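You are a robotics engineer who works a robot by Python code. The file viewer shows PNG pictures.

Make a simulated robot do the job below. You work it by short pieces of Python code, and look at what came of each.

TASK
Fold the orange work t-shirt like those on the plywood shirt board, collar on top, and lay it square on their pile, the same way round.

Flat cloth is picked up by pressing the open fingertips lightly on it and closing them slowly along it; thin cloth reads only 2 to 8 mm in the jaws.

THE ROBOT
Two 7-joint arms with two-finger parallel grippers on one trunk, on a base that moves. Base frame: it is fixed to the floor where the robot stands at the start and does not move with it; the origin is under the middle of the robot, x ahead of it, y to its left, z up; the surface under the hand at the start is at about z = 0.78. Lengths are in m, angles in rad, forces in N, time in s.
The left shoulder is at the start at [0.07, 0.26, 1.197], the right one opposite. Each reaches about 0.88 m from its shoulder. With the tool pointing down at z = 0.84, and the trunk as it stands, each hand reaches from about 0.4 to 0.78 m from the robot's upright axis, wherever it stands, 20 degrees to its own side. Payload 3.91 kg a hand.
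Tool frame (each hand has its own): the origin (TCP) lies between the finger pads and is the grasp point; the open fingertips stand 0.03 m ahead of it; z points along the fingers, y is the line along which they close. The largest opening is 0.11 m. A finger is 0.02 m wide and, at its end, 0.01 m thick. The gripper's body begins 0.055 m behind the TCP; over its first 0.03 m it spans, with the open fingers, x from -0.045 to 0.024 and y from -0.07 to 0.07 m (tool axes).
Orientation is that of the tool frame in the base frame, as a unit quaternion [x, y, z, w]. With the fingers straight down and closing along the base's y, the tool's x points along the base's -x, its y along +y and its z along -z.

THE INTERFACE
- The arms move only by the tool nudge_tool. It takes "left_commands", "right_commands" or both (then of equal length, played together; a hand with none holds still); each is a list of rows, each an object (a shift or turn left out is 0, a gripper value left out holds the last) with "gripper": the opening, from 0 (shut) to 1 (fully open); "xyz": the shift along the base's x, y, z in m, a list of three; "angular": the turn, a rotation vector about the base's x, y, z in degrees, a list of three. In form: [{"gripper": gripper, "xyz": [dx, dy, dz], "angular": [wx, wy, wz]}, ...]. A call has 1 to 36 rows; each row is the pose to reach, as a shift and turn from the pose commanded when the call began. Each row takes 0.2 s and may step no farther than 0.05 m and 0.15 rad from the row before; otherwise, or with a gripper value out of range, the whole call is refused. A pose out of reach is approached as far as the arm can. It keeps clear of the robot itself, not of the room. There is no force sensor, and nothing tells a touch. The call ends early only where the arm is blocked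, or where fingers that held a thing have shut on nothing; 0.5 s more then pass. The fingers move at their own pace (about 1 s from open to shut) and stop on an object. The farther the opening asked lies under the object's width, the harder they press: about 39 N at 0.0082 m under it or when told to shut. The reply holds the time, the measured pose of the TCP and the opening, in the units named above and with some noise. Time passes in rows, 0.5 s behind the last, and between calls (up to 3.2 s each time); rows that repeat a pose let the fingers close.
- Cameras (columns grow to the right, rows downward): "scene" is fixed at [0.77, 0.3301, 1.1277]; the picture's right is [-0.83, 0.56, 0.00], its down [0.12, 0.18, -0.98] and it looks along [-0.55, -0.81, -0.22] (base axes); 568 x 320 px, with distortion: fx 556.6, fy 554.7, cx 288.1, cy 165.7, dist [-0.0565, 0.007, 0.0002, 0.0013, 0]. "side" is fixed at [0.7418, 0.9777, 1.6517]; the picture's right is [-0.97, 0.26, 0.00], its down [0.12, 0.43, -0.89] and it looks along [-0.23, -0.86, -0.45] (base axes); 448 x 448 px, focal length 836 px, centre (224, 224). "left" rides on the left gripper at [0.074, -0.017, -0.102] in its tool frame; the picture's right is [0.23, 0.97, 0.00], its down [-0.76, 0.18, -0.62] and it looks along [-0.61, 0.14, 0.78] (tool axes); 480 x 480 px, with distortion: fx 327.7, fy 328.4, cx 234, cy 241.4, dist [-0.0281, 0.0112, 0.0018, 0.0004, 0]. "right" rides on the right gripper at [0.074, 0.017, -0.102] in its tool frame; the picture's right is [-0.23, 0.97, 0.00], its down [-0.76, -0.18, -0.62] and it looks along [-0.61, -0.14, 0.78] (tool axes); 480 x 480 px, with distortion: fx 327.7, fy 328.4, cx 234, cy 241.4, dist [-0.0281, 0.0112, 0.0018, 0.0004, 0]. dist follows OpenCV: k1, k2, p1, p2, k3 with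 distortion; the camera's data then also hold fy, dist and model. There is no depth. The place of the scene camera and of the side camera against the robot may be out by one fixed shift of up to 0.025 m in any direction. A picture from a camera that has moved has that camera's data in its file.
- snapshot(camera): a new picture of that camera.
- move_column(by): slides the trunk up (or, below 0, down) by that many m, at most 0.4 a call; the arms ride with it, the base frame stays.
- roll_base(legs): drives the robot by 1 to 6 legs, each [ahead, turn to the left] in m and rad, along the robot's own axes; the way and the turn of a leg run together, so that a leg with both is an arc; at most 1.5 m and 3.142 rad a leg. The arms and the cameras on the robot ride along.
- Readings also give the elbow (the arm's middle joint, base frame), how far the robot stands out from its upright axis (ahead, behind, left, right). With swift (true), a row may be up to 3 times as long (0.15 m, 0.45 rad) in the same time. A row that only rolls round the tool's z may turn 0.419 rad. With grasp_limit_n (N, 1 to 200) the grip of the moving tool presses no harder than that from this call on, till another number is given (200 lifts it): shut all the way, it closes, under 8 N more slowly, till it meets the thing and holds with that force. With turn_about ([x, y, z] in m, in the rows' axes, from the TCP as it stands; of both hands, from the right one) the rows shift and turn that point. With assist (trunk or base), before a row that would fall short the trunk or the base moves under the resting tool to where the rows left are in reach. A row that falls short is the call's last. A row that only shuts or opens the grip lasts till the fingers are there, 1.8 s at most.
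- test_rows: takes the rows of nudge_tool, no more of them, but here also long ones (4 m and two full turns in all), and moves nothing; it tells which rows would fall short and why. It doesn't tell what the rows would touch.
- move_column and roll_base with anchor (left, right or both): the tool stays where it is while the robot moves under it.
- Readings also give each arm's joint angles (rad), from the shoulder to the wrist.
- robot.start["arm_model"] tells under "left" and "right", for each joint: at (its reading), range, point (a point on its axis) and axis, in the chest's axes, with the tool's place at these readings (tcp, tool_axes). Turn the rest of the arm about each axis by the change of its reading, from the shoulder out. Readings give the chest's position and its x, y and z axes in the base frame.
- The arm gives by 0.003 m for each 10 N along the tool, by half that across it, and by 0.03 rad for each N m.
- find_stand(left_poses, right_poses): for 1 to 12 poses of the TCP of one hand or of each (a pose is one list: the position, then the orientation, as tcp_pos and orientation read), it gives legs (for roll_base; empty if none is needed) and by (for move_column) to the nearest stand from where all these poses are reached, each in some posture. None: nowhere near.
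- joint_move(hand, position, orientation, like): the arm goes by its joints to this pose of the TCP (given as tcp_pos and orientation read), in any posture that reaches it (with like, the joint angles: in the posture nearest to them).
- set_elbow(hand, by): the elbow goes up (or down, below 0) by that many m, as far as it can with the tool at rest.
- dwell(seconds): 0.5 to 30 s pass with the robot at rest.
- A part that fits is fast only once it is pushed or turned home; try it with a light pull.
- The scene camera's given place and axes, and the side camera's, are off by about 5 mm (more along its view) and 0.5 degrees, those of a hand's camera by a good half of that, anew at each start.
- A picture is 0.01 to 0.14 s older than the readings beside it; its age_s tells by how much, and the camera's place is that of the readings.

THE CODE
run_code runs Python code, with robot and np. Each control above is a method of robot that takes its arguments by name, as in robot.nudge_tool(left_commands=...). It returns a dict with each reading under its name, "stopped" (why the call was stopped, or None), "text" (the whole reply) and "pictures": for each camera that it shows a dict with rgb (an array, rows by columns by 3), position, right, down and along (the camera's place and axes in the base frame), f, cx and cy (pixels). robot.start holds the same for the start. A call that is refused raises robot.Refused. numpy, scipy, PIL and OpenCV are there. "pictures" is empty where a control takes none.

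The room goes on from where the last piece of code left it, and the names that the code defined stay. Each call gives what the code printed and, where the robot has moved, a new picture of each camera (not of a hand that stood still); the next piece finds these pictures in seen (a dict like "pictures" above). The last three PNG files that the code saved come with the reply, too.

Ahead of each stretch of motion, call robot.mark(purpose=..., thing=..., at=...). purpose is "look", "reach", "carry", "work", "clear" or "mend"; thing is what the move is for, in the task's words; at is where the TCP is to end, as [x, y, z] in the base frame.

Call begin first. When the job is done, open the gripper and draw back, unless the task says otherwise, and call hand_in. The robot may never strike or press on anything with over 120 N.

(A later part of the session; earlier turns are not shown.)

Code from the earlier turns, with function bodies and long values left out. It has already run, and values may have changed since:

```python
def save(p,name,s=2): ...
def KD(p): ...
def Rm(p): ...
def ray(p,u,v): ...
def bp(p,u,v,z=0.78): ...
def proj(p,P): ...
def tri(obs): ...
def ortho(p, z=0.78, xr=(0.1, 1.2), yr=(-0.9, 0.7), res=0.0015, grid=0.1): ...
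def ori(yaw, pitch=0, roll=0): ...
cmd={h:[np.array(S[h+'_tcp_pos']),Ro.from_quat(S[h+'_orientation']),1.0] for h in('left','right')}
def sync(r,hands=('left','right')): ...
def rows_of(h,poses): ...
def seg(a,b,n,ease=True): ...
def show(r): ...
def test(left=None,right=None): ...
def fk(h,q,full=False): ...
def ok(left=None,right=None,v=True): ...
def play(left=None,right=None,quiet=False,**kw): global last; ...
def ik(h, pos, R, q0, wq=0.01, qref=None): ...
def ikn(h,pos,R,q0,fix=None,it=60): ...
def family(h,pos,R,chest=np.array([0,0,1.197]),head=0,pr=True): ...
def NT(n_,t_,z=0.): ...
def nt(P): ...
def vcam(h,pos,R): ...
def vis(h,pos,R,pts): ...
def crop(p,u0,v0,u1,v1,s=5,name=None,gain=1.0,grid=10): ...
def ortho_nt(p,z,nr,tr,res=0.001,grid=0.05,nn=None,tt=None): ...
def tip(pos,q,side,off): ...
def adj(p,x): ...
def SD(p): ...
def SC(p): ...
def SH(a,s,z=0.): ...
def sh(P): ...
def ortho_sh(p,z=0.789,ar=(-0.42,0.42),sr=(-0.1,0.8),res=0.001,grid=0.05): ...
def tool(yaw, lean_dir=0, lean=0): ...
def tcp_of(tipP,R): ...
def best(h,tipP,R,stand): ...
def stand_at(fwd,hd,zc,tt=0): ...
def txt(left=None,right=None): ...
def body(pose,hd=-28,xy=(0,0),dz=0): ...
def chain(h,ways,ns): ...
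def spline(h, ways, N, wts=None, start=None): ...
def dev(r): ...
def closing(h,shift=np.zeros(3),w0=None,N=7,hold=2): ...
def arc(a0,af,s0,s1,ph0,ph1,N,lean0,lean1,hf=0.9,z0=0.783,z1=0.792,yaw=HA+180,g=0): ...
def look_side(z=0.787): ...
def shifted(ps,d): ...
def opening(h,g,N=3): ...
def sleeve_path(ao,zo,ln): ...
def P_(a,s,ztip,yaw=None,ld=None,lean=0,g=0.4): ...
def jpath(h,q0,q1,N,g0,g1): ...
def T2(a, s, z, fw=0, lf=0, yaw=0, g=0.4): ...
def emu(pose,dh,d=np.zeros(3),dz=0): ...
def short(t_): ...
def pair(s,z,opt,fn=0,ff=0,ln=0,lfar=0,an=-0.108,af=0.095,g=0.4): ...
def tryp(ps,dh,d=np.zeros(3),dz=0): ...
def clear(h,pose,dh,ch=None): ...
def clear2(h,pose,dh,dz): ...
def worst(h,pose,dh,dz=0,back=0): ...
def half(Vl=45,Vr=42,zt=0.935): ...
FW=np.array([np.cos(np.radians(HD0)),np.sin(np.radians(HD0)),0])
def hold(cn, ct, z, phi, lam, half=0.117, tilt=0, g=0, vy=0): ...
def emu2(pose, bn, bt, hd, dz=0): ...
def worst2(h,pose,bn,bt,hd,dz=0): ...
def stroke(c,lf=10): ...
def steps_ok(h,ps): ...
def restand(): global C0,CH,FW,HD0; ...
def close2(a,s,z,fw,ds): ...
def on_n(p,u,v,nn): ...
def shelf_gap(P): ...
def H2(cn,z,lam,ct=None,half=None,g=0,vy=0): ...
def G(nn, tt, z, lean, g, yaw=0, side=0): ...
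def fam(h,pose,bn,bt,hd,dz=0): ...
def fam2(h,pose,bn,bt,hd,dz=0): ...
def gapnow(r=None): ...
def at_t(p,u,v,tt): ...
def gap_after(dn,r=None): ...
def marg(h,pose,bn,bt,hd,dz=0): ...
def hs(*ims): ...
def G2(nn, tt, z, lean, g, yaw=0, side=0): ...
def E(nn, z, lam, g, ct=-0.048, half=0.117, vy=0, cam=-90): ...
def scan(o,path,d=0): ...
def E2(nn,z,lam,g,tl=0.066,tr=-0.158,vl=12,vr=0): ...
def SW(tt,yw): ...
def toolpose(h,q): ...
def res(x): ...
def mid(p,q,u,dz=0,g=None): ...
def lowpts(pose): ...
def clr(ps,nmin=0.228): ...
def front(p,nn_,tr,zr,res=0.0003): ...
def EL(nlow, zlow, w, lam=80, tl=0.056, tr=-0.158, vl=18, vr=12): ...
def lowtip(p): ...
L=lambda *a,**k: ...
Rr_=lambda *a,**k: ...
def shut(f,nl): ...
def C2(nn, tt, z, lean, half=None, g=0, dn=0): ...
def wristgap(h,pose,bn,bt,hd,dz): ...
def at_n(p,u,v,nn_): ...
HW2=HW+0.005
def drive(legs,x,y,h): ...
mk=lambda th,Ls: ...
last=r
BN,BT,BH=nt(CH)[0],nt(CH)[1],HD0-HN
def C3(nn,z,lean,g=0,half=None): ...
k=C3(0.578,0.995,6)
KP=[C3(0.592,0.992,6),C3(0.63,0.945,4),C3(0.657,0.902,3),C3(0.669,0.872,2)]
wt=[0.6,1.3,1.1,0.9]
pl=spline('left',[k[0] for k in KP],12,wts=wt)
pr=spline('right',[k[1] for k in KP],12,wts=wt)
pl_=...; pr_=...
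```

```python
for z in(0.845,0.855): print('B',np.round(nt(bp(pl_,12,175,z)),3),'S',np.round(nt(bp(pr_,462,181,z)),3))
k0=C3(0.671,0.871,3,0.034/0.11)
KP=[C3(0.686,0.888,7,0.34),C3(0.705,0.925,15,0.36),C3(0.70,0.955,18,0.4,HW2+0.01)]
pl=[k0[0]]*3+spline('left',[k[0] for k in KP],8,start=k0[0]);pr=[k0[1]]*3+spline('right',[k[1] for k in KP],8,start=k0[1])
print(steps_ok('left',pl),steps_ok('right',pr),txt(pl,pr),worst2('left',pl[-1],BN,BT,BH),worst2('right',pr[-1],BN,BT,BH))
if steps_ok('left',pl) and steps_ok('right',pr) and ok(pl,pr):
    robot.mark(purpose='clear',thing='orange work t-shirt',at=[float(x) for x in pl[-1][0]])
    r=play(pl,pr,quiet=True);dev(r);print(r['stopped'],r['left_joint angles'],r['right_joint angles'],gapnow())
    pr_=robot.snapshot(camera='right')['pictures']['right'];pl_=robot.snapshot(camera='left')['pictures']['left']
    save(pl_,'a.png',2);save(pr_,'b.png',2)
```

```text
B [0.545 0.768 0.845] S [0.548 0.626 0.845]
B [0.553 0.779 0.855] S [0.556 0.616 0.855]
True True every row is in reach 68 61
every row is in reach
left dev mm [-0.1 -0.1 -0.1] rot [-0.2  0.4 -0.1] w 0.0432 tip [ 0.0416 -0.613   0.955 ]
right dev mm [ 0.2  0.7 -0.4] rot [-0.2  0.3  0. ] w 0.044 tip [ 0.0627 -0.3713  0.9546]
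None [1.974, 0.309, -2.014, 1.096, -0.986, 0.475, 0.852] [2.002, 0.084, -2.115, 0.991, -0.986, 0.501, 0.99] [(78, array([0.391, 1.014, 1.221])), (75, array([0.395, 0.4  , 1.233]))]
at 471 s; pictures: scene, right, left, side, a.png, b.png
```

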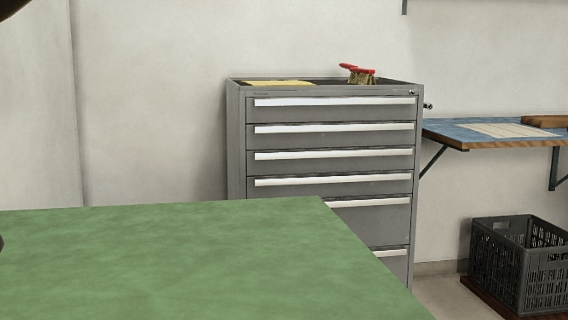

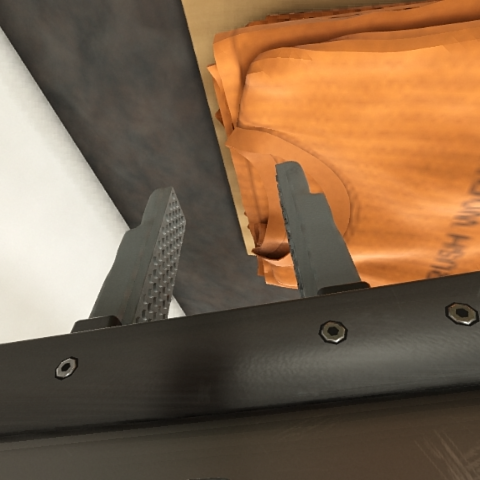

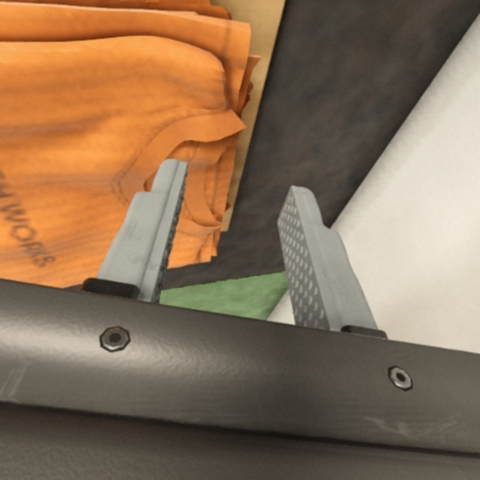

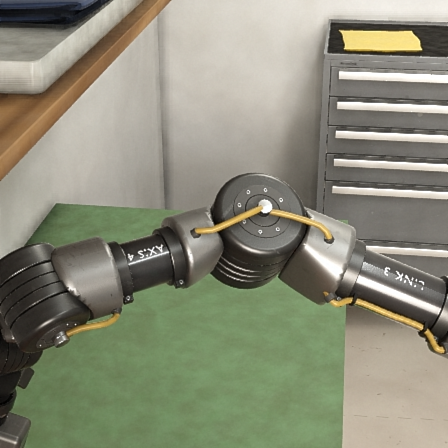

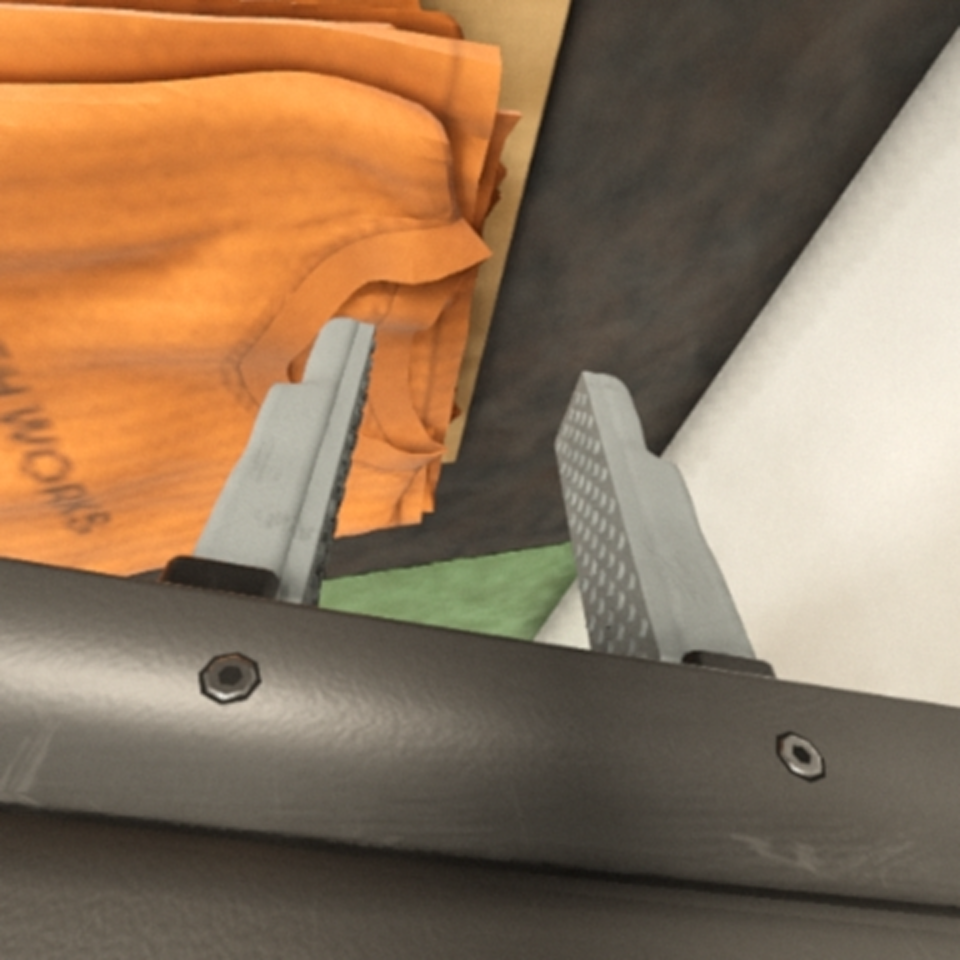

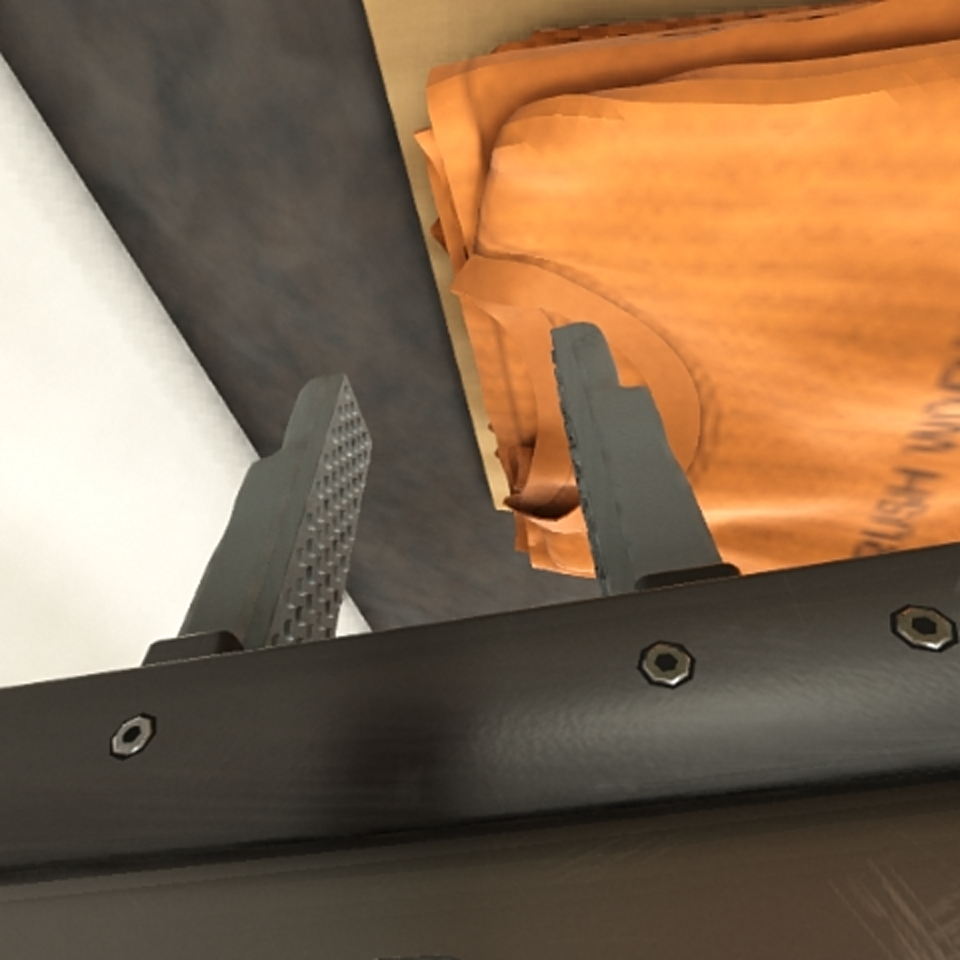

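```python
KP=[C3(0.61,0.99,14,0.8,0.14),C3(0.51,1.04,9,1.0,0.155)]
pl=spline('left',[k[0] for k in KP],9);pr=spline('right',[k[1] for k in KP],9)
print(steps_ok('left',pl),steps_ok('right',pr),txt(pl,pr),[worst2('left',pl[i],BN,BT,BH) for i in(2,4,6,8)],[worst2('right',pr[i],BN,BT,BH) for i in(2,4,6,8)])
if steps_ok('left',pl) and steps_ok('right',pr) and ok(pl,pr):
    r=play(pl,pr,quiet=True);print(r['stopped'],gapnow())
    pr_=robot.snapshot(camera='right')['pictures']['right'];pl_=robot.snapshot(camera='left')['pictures']['left']
    hs(ortho_nt(pl_,0.85,(0.33,0.83),(0.46,0.93),0.0007),ortho_nt(pr_,0.85,(0.33,0.83),(0.46,0.93),0.0007)).save('a.png')
    save(pl_,'b.png',2);save(pr_,'c.png',2)
```

```text
True True every row is in reach [46, 41, 62, 81] [43, 41, 58, 77]
every row is in reach
None [(81, array([0.309, 1.121, 1.281])), (77, array([0.32 , 0.278, 1.314]))]
at 473 s; pictures: scene, right, left, side, a.png, b.png, c.png
```

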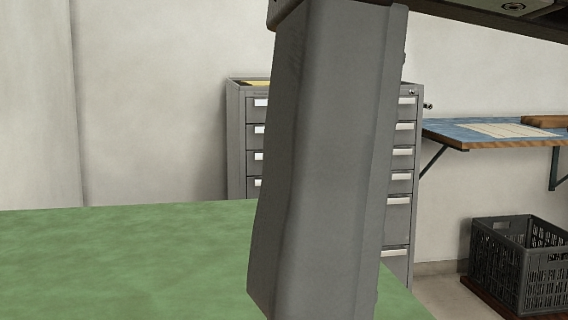

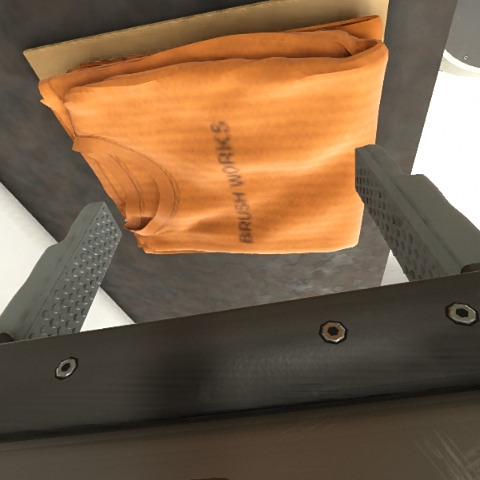

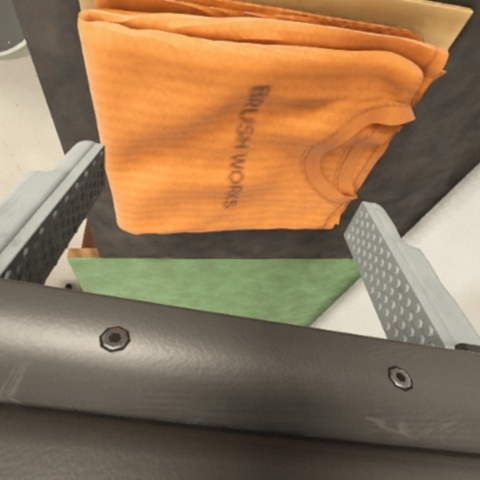

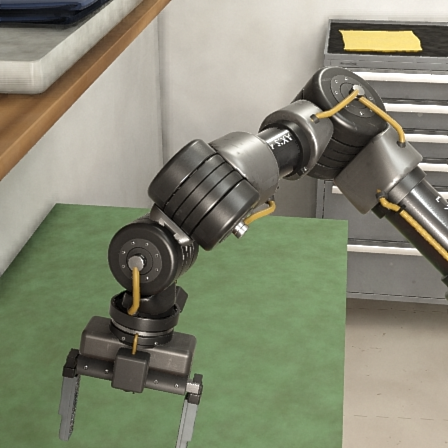

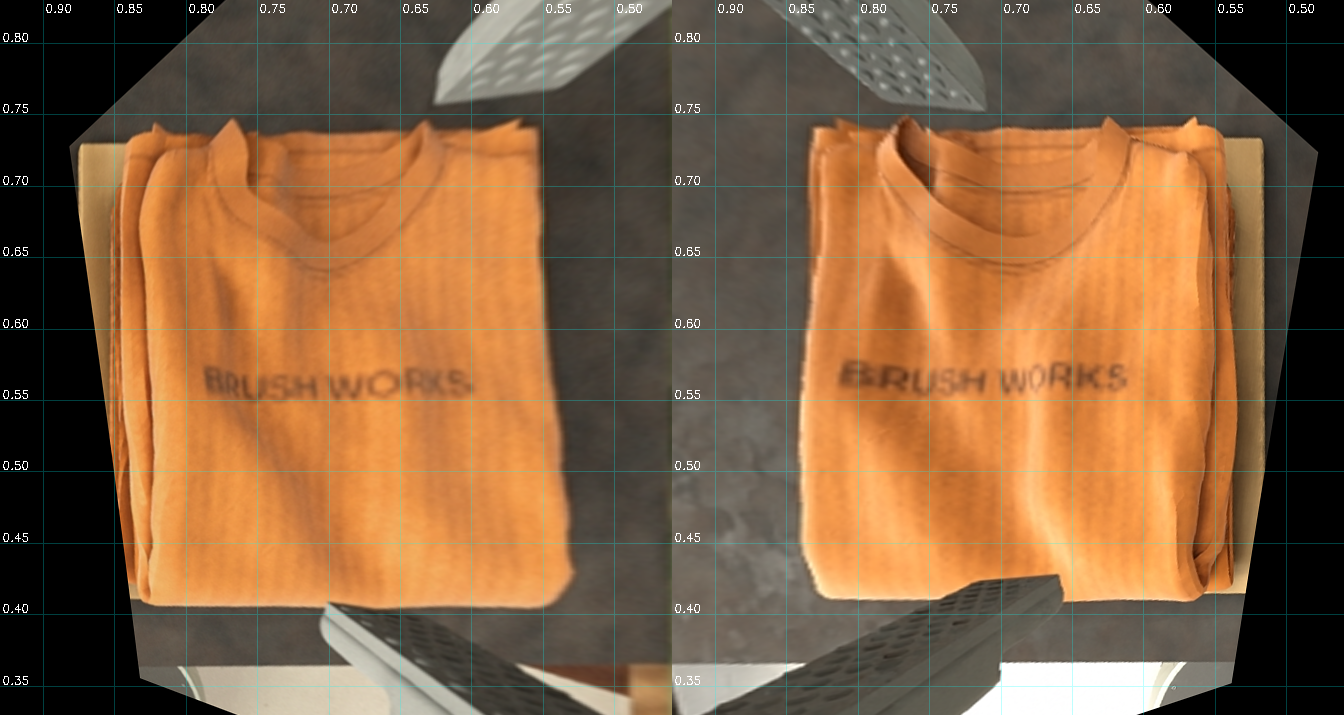

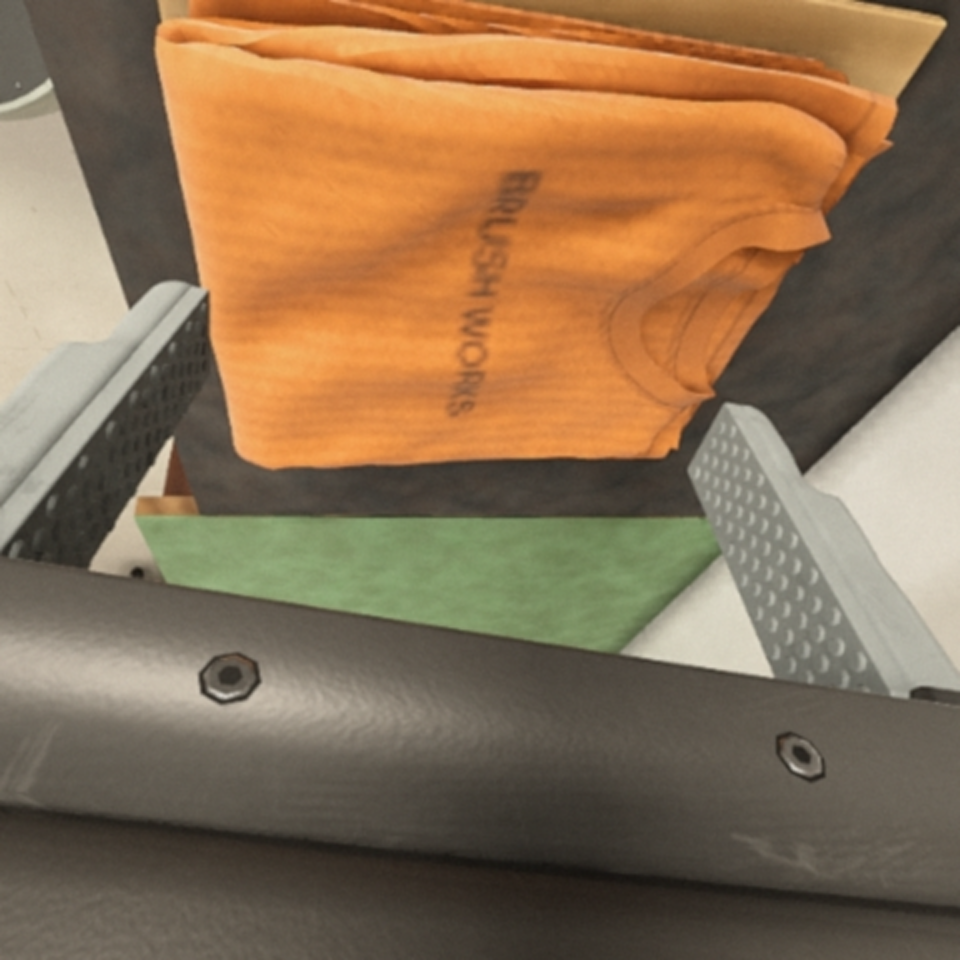

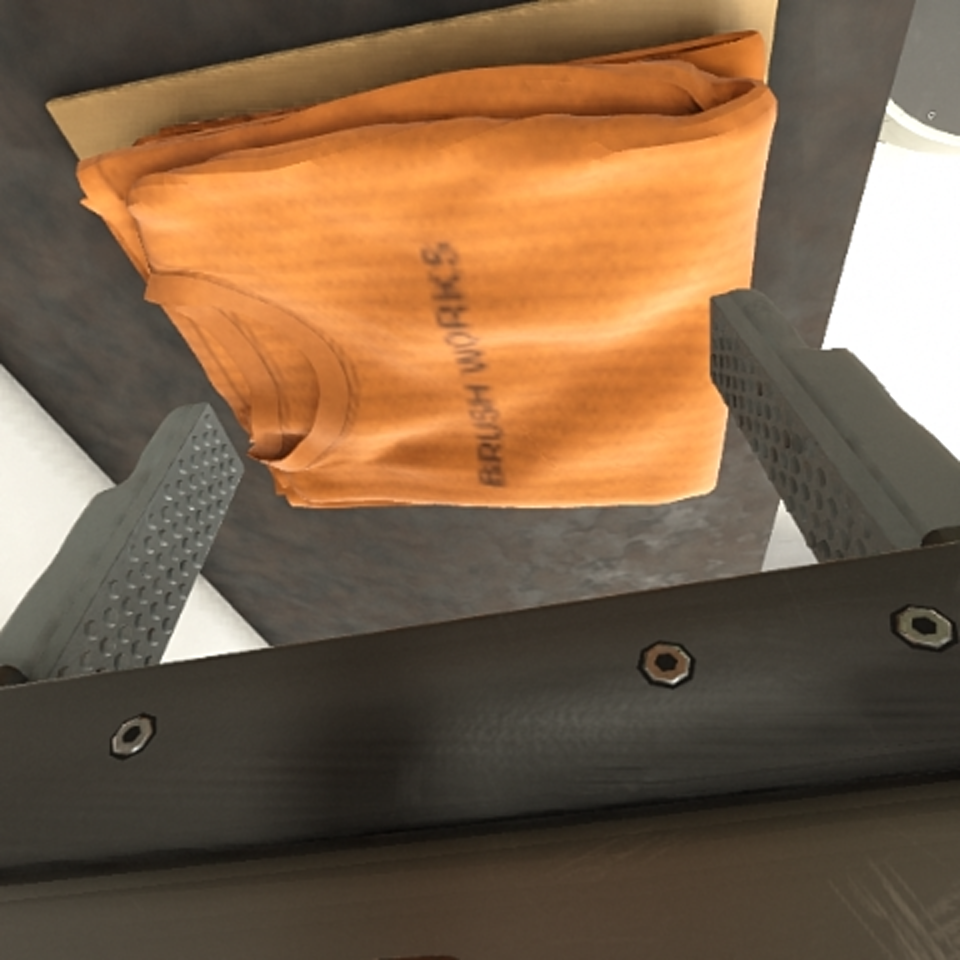

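```python
R_={}
for nm,a_,b_ in[('collar tip L',(415,119),(125,228)),('collar tip R',(358,197),(72,149)),('neck',(304,165),(176,196)),('B',(260,87),(246,242)),('S',(230,207),(219,122)),('hem corner R',(338,225),(40,100)),('hem corner L',(446,72),(138,245)),('fold corner L',(82,18),(355,243)),('fold corner R',(122,228),(384,48))]:
    X,e=tri([(pl_,*a_),(pr_,*b_)]);R_[nm]=nt(X);print(nm,np.round(nt(X),3),e)
d=R_['collar tip L']-R_['collar tip R'];print('collar line deg',np.degrees(np.arctan2(-d[0],d[1])),'centre t',(R_['collar tip L'][1]+R_['collar tip R'][1])/2)
print('board',np.round(nt(bp(pl_,472,9,0.793)),3),np.round(nt(bp(pr_,23,52,0.793)),3))
for z in(0.825,0.835): print('pile fold corners',z,np.round(nt(bp(pl_,96,4,z)),3),np.round(nt(bp(pr_,381,18,z)),3))
print(last['left_width'],last['right_width'])
```

```text
collar tip L [0.747 0.768 0.85 ] [array([ 0., -0.]), array([ 0. , -0.1])]
collar tip R [0.752 0.628 0.845] [array([0.3, 0.2]), array([ 0.4, -0.2])]
neck [0.638 0.699 0.862] [array([0.7, 0.3]), array([ 0.7, -0.3])]
B [0.562 0.793 0.864] [array([2.6, 0.7]), array([ 1.7, -0.4])]
S [0.562 0.609 0.857] [array([0.4, 0.1]), array([ 0.6, -0.2])]
hem corner R [0.748 0.564 0.849] [array([0., 0.]), array([ 0.1, -0.1])]
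hem corner L [0.751 0.819 0.843] [array([0.1, 0. ]), array([ 0.1, -0.1])]
fold corner L [0.412 0.825 0.847] [array([2.2, 0.1]), array([1.2, 0.2])]
fold corner R [0.414 0.559 0.86 ] [array([ 0.8, -0.1]), array([ 1.5, -0.1])]
collar line deg 1.894433456038587 centre t 0.6977694939960257
board [0.775 0.859 0.793] [0.78  0.533 0.793]
pile fold corners 0.825 [0.418 0.828 0.825] [0.414 0.549 0.825]
pile fold corners 0.835 [0.42  0.832 0.835] [0.416 0.546 0.835]
0.1099 0.1099
at 473 s; pictures: none, as the robot has not moved
```

```python
robot.mark(purpose='clear',thing='orange work t-shirt',at=[float(x) for x in cmd['left'][0]-FW*0.16])
r=robot.roll_base(legs=[[-0.16,0.0]]);last=r;sync(r);restand();print(r['stopped'],r['left_width'],r['right_width'])
pr_=robot.snapshot(camera='right')['pictures']['right'];pl_=robot.snapshot(camera='left')['pictures']['left']
hs(ortho_nt(pl_,0.85,(0.33,0.83),(0.46,0.93),0.0007),ortho_nt(pr_,0.85,(0.33,0.83),(0.46,0.93),0.0007)).save('a.png')
```

```text
stand [-0.184  0.667  1.089] -0.1
None 0.1099 0.1099
at 475 s; pictures: scene, right, left, side, a.png
```

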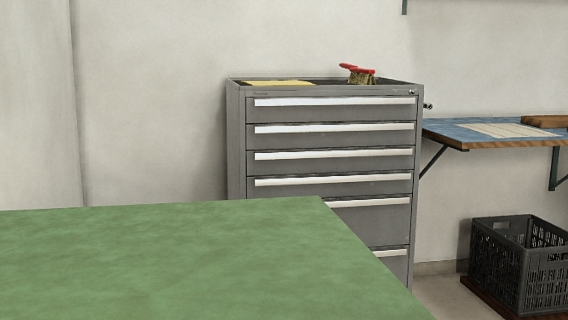

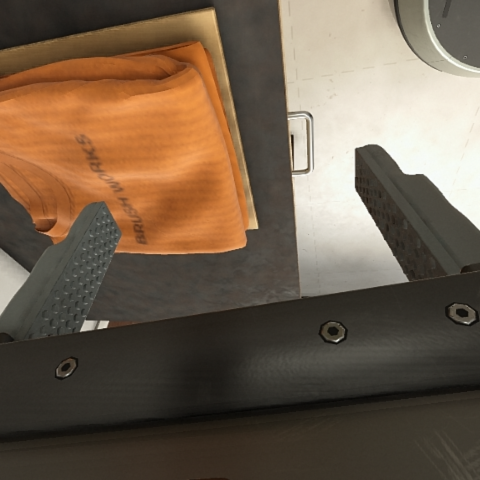

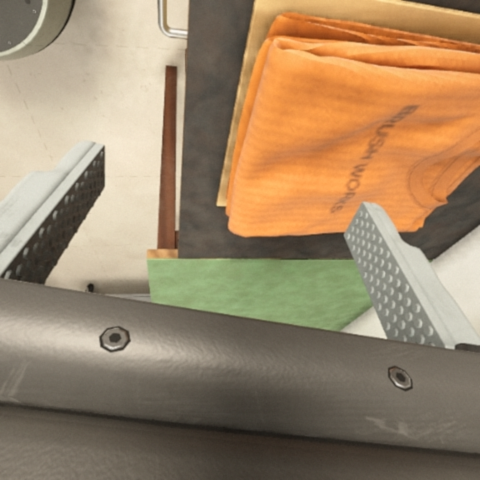

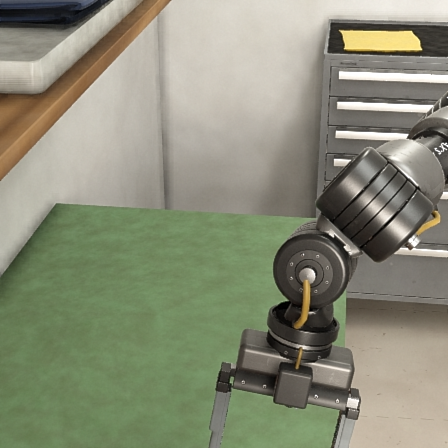

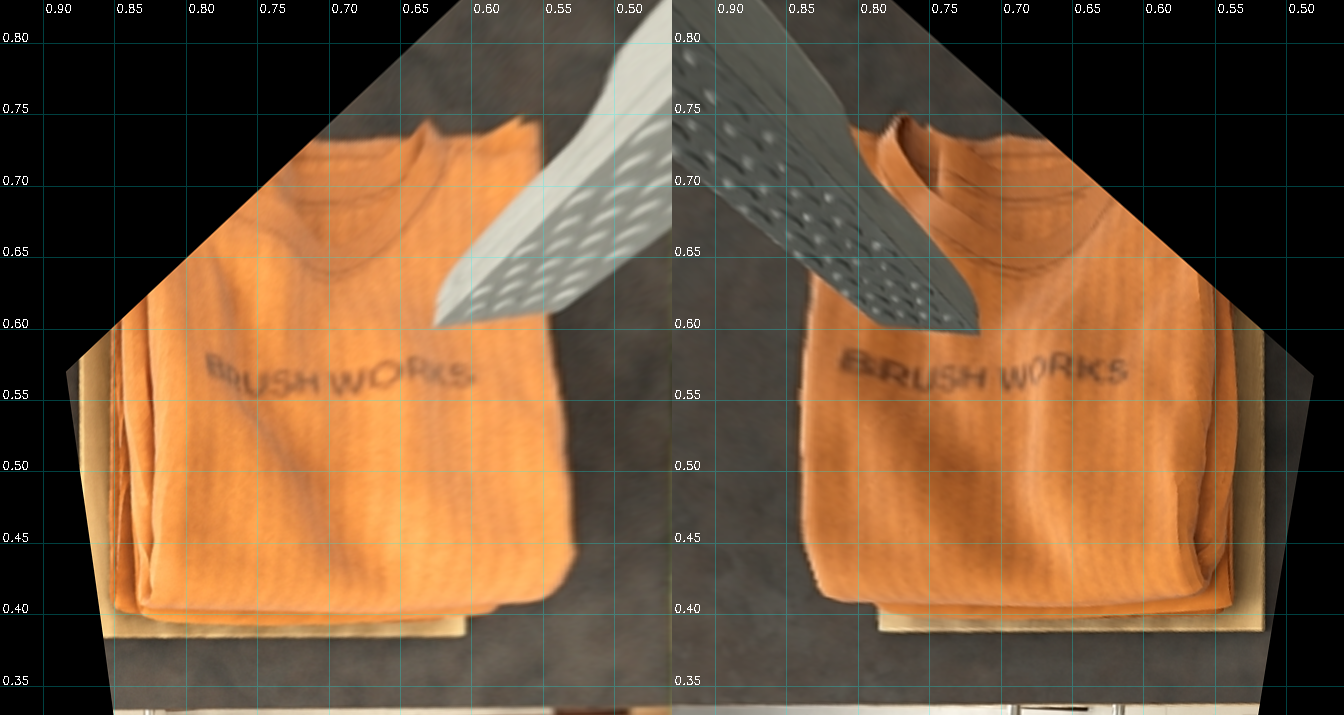

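Request:
hand_in()

```text
Handed in.
```

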